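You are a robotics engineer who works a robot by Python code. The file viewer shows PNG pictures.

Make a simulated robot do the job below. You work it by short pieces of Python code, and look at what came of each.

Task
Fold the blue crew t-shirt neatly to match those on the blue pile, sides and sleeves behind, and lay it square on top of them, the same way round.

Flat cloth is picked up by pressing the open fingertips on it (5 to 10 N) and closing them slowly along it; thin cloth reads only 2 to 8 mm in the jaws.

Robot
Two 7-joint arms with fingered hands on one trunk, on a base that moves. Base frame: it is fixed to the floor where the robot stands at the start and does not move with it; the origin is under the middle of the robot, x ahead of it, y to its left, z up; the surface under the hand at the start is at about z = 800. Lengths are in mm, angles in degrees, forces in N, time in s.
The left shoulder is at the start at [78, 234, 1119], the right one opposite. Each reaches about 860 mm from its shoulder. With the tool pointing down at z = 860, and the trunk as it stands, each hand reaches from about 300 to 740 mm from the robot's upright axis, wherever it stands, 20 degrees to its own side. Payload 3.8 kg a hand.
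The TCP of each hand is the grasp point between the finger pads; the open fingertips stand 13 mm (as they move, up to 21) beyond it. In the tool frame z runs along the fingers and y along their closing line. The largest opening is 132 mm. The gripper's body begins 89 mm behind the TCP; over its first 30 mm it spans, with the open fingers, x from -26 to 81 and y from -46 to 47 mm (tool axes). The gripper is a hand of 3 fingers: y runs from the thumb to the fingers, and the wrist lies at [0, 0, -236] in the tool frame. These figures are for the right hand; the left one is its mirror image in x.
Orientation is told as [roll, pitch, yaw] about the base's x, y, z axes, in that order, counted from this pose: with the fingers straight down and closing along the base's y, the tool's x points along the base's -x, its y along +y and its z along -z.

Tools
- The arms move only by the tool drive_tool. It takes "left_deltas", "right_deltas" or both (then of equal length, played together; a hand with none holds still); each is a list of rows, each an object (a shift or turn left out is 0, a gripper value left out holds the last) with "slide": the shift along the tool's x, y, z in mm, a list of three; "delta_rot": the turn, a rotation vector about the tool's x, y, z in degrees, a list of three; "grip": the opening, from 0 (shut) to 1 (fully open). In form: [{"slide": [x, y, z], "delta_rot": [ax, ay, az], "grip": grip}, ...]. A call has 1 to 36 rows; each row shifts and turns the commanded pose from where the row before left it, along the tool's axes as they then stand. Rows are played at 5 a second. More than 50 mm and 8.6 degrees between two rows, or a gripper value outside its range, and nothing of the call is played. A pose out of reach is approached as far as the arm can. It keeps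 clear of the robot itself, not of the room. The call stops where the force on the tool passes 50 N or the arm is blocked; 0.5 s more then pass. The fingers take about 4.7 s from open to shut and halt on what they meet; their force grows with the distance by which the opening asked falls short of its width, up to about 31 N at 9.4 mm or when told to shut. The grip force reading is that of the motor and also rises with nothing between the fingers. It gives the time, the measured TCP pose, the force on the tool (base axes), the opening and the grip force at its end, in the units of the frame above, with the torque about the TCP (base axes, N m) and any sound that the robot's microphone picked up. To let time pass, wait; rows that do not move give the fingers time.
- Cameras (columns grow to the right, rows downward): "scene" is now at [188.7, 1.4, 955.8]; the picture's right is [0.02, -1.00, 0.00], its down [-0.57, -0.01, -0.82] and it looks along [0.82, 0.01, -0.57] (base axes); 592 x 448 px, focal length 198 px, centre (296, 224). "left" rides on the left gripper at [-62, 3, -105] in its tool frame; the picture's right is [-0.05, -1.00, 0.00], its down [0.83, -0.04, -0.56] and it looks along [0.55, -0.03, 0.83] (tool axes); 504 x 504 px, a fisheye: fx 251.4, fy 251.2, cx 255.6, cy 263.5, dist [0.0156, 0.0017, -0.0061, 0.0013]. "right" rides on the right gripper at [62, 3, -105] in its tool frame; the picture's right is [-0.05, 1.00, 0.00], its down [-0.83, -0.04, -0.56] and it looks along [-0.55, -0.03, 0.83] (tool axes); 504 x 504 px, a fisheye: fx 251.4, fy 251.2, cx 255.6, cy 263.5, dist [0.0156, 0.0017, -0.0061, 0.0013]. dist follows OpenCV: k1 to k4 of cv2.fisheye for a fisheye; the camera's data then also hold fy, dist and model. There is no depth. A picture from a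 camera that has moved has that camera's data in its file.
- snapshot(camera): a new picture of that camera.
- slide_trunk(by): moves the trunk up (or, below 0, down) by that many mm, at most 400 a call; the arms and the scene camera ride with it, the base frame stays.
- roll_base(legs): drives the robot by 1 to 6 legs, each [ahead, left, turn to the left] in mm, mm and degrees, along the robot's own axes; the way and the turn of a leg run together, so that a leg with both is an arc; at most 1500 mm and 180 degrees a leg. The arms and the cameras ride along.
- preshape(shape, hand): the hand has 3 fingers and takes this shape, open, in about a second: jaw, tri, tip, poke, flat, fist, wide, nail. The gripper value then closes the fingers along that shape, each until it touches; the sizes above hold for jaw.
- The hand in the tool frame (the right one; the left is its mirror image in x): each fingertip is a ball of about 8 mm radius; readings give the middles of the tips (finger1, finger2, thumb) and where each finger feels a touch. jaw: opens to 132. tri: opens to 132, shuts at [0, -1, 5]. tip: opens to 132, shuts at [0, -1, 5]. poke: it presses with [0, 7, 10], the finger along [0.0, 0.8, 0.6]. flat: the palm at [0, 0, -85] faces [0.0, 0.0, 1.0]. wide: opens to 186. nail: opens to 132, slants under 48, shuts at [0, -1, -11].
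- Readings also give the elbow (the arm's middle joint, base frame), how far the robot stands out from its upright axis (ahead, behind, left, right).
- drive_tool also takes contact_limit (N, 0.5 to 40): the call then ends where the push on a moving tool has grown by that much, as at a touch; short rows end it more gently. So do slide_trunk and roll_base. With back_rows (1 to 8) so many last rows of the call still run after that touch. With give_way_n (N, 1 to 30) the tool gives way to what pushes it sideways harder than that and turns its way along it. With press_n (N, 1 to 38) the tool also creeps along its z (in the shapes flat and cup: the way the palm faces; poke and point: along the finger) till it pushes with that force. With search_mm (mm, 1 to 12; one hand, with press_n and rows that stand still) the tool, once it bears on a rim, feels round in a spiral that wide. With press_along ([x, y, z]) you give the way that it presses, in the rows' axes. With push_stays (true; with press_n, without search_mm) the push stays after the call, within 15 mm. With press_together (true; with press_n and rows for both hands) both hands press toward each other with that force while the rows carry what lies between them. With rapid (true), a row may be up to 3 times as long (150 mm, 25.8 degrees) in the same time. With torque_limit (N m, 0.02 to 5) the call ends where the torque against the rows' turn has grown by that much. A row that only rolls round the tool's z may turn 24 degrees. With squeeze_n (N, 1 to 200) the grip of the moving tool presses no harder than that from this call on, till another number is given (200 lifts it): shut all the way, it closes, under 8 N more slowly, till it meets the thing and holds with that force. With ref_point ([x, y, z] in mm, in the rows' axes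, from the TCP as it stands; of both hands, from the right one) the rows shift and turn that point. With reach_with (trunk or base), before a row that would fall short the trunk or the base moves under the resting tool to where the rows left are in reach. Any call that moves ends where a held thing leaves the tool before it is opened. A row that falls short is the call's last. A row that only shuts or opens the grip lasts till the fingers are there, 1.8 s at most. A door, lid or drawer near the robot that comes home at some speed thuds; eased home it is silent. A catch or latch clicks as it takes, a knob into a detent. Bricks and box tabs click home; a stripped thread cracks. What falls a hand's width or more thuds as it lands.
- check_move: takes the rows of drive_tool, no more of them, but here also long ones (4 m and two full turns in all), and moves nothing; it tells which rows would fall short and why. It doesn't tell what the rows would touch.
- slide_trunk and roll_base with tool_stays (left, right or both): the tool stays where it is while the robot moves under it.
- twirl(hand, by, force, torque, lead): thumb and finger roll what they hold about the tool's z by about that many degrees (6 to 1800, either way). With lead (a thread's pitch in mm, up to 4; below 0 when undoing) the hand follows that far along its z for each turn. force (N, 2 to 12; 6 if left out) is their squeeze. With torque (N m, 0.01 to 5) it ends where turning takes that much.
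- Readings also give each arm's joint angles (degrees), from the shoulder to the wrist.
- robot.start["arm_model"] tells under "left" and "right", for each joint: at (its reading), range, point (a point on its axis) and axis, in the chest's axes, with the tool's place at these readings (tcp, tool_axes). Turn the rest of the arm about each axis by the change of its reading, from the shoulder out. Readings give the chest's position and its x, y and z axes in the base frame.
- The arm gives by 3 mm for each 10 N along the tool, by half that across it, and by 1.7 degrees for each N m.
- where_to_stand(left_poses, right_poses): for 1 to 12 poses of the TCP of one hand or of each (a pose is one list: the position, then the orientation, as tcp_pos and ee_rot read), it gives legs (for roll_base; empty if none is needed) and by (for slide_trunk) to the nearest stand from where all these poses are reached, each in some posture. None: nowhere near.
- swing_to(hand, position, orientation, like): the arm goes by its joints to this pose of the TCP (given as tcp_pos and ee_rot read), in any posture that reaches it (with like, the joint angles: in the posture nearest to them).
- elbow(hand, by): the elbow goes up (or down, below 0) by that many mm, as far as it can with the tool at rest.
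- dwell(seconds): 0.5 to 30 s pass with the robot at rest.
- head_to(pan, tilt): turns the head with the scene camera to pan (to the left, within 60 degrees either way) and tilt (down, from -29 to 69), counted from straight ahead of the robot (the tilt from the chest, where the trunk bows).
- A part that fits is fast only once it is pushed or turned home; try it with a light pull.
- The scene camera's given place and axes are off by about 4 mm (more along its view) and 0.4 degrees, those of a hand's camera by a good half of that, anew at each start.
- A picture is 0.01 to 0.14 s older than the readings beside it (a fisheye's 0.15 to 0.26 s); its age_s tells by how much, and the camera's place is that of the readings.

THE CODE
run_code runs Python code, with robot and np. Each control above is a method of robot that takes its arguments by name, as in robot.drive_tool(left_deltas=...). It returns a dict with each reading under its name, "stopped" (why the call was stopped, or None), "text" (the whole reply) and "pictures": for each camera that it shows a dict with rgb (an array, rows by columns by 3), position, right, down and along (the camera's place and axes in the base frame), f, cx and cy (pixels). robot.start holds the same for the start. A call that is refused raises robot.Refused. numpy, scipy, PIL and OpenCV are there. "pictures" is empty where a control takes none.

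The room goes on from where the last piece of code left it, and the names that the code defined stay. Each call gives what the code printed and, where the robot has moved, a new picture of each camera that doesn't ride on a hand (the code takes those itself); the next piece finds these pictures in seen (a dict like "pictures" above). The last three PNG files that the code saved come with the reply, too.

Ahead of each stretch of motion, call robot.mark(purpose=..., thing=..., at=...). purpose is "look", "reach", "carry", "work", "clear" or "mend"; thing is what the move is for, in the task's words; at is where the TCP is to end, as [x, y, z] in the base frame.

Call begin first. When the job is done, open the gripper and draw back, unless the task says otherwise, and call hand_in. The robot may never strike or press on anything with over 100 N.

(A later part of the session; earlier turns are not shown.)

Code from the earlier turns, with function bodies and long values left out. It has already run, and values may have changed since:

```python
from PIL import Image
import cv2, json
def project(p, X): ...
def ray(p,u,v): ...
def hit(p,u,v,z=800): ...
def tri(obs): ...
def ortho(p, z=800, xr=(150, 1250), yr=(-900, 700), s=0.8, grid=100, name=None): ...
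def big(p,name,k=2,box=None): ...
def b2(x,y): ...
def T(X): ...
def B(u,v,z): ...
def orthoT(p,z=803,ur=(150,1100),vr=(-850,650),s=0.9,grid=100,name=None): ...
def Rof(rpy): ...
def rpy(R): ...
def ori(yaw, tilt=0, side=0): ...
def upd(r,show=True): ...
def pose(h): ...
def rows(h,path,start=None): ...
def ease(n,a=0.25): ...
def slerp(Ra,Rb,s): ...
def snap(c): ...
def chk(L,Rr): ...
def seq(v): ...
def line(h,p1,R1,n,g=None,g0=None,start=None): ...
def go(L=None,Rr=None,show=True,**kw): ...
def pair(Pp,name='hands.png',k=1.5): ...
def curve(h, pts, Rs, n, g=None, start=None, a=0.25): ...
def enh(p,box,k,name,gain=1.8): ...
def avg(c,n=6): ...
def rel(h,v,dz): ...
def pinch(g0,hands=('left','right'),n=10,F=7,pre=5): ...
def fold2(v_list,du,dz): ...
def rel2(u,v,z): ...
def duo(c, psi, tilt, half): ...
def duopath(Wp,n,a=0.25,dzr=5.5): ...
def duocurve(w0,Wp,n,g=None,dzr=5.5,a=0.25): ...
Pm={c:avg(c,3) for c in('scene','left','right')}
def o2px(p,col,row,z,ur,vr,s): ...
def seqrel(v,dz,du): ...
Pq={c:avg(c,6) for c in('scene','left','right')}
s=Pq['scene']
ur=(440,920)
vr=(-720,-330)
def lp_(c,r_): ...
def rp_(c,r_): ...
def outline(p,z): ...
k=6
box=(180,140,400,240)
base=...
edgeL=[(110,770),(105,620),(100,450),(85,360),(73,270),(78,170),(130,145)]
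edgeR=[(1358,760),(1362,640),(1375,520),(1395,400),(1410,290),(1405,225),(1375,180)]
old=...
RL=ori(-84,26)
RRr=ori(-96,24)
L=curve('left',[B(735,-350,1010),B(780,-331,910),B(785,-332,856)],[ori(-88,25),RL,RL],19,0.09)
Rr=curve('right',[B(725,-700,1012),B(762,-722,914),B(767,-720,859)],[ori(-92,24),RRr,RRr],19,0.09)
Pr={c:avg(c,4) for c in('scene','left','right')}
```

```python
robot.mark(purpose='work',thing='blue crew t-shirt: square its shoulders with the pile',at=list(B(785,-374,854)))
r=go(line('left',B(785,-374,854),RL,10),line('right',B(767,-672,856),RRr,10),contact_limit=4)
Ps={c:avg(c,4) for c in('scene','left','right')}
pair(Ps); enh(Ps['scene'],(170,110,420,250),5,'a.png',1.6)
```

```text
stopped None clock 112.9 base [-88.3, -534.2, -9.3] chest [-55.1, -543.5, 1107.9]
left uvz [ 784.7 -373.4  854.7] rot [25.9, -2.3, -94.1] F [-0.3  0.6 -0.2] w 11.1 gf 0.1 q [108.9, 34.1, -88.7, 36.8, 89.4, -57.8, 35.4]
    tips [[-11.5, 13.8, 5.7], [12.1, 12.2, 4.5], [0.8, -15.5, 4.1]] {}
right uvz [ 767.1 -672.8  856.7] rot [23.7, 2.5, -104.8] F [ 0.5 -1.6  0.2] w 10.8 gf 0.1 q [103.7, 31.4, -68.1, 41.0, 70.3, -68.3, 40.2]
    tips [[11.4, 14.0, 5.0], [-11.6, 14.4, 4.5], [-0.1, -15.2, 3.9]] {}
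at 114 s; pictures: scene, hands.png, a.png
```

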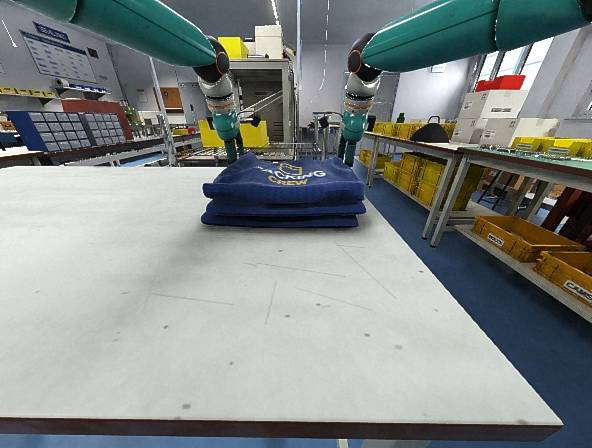

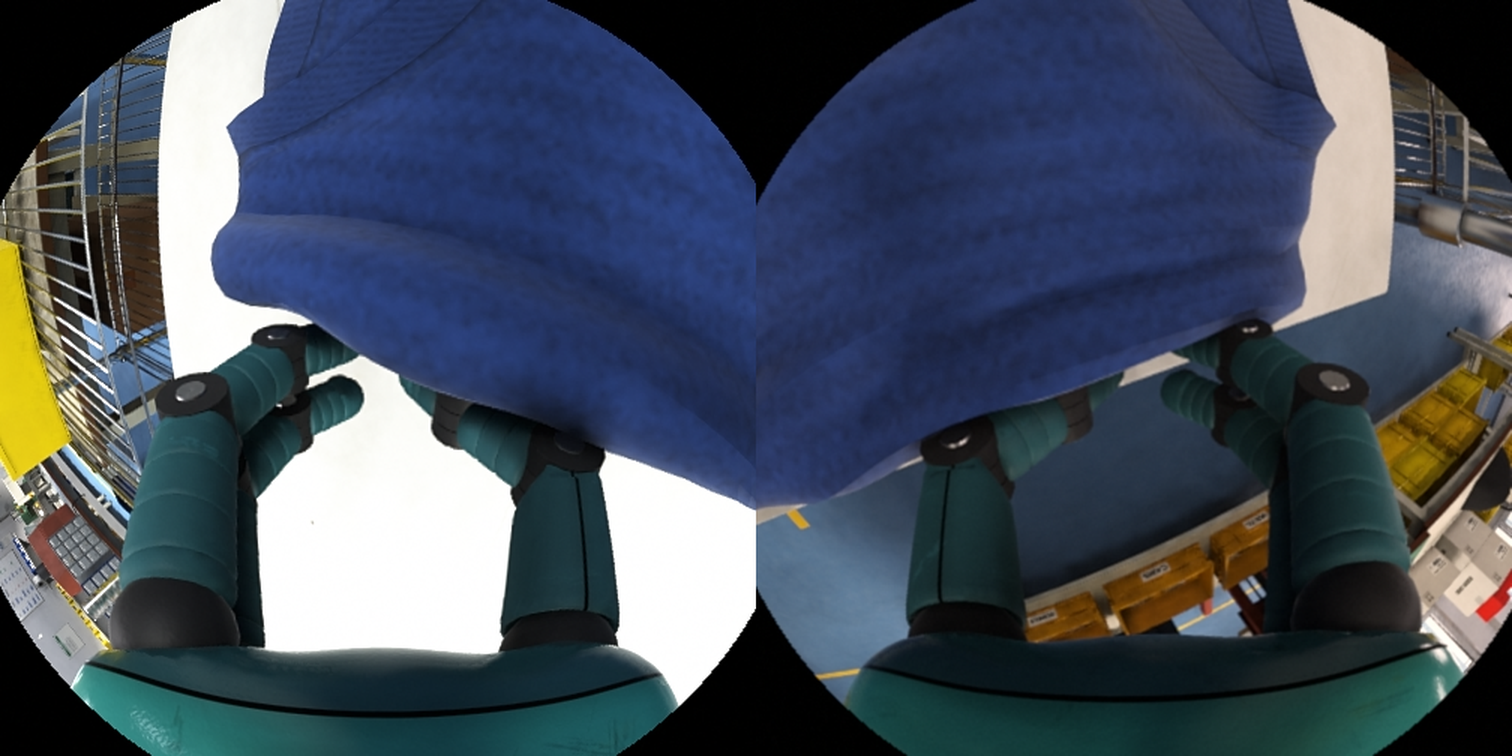

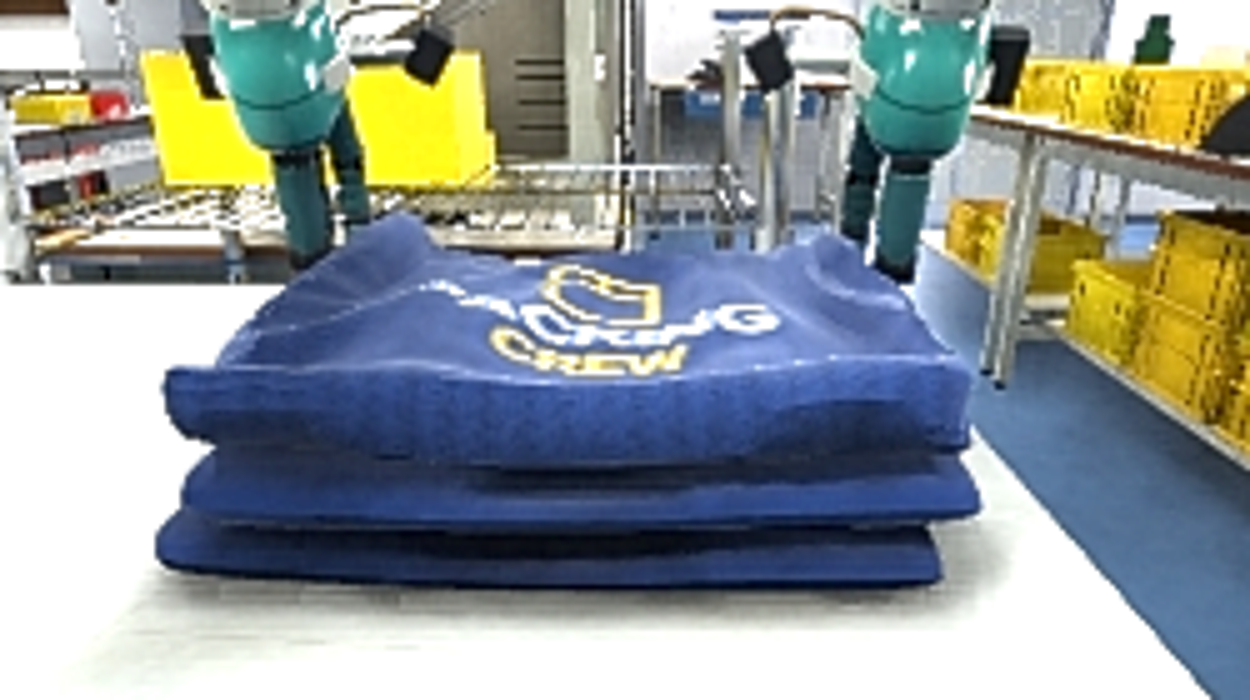

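```python
robot.mark(purpose='clear',thing='blue crew t-shirt on the blue pile',at=list(B(660,-415,1110)))
def withg(path,k,g): return [(p,R,(g if i>=k else None)) for i,(p,R,_) in enumerate(path)]
L=withg(curve('left',[B(784,-345,858),B(775,-335,905),B(725,-370,1020),B(660,-420,1110)],[RL,RL,ori(-88,24),ori(-90,22)],20,a=0.35),8,0.7)
Rr=withg(curve('right',[B(767,-704,860),B(760,-715,908),B(718,-675,1024),B(660,-626,1114)],[RRr,RRr,ori(-92,23),ori(-90,22)],20,a=0.35),8,0.7)
chk(L,Rr)
r=go(L,Rr)
Pt={c:avg(c,6) for c in('scene','left','right')}
a=orthoT(Pt['left'],z=856,ur=(440,920),vr=(-720,-330),s=1.9,grid=50); b=orthoT(Pt['right'],z=856,ur=(440,920),vr=(-720,-330),s=1.9,grid=50)
Image.fromarray(np.hstack([a,b])).save('b.png')
enh(Pt['scene'],(170,130,420,250),5,'a.png',1.6)
```

```text
every row is in reach
left fingertips at the last pose, as now bent (base frame): [[595.0, -537.0, 1110.0], [598.0, -513.0, 1110.0], [570.0, -521.0, 1100.0]]
right fingertips at the last pose, as now bent (base frame): [[566.0, -716.0, 1115.0], [562.0, -739.0, 1115.0], [537.0, -723.0, 1105.0]]
stopped None clock 118.1 base [-88.3, -534.2, -9.3] chest [-54.8, -543.5, 1107.1]
left uvz [ 660.2 -420.3 1109.4] rot [22.1, 0.1, -98.9] F [ 0.  -0.1 -0.6] w 89.4 gf 0.0 q [135.0, 50.8, -86.8, 69.0, 97.7, -85.0, 47.6]
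    tips [[-12.5, 54.4, 5.3], [12.6, 53.6, 6.0], [0.6, -55.2, 3.8]] {}
right uvz [ 660.2 -625.8 1114.6] rot [22.1, 0.4, -99.7] F [ 0.  -0.1 -0.1] w 90.6 gf 0.1 q [124.5, 42.2, -62.4, 64.9, 80.1, -98.0, 49.6]
    tips [[11.5, 54.0, 5.8], [-12.0, 53.7, 5.0], [0.3, -55.3, 5.2]] {}
at 118 s; pictures: scene, b.png, a.png
```

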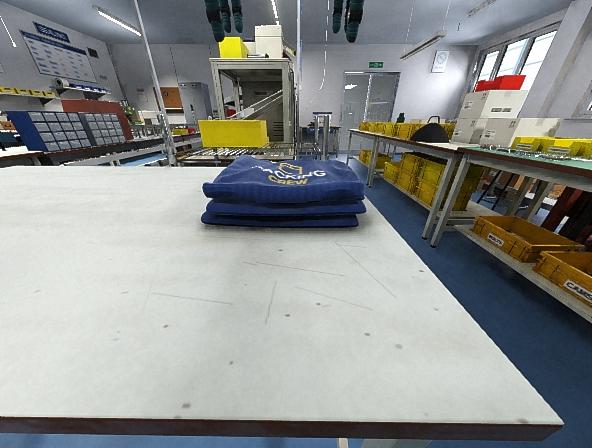

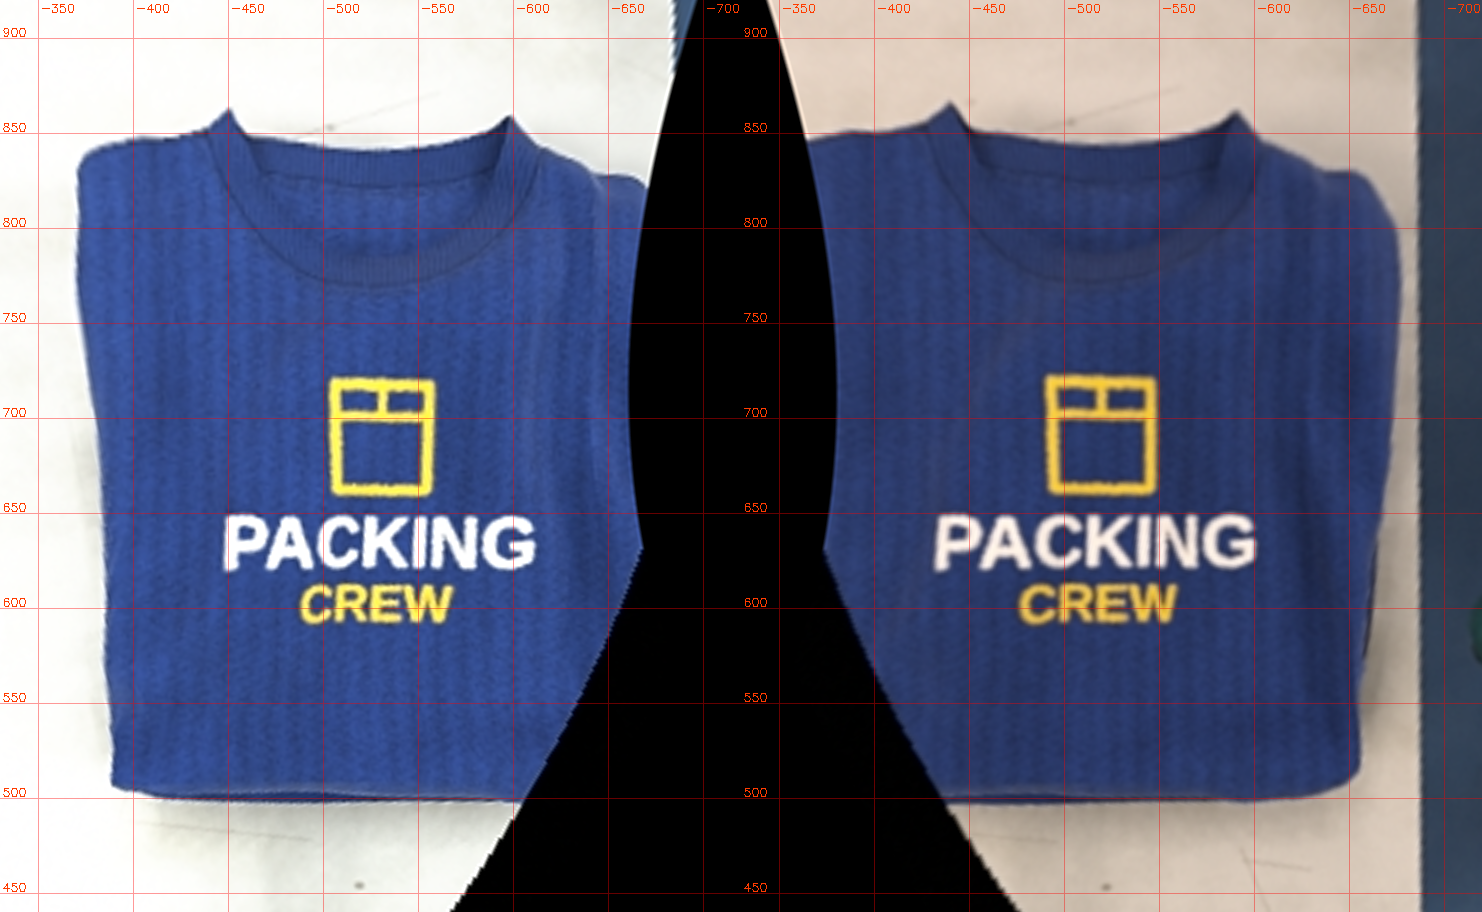

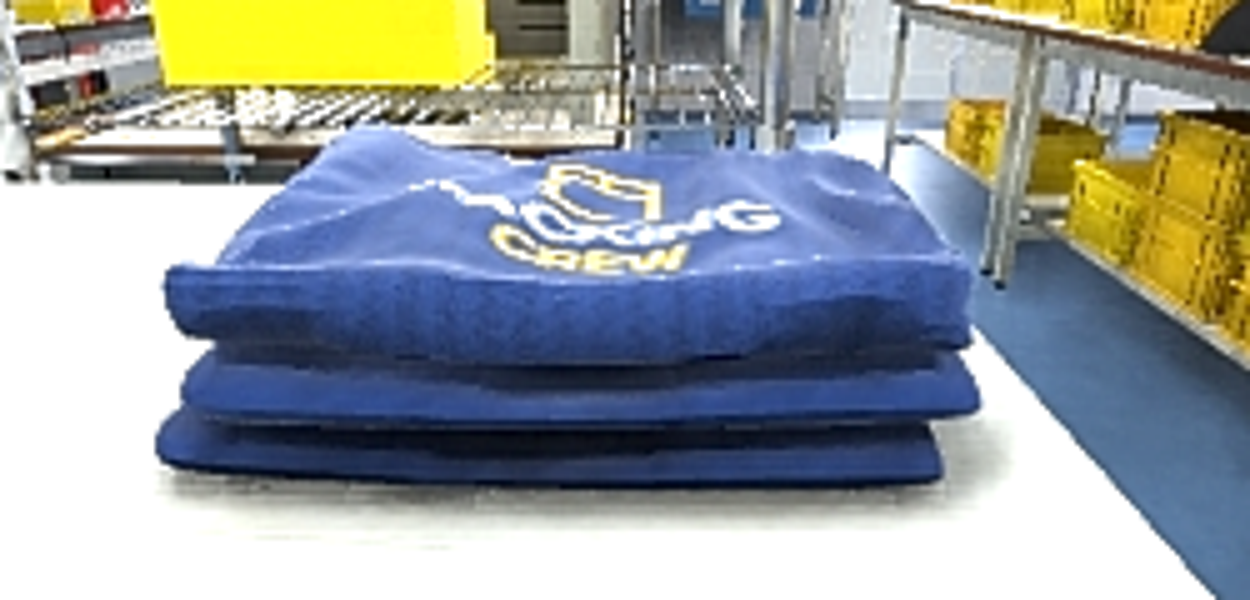

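Request:
hand_in()

```text
Handed in.
```

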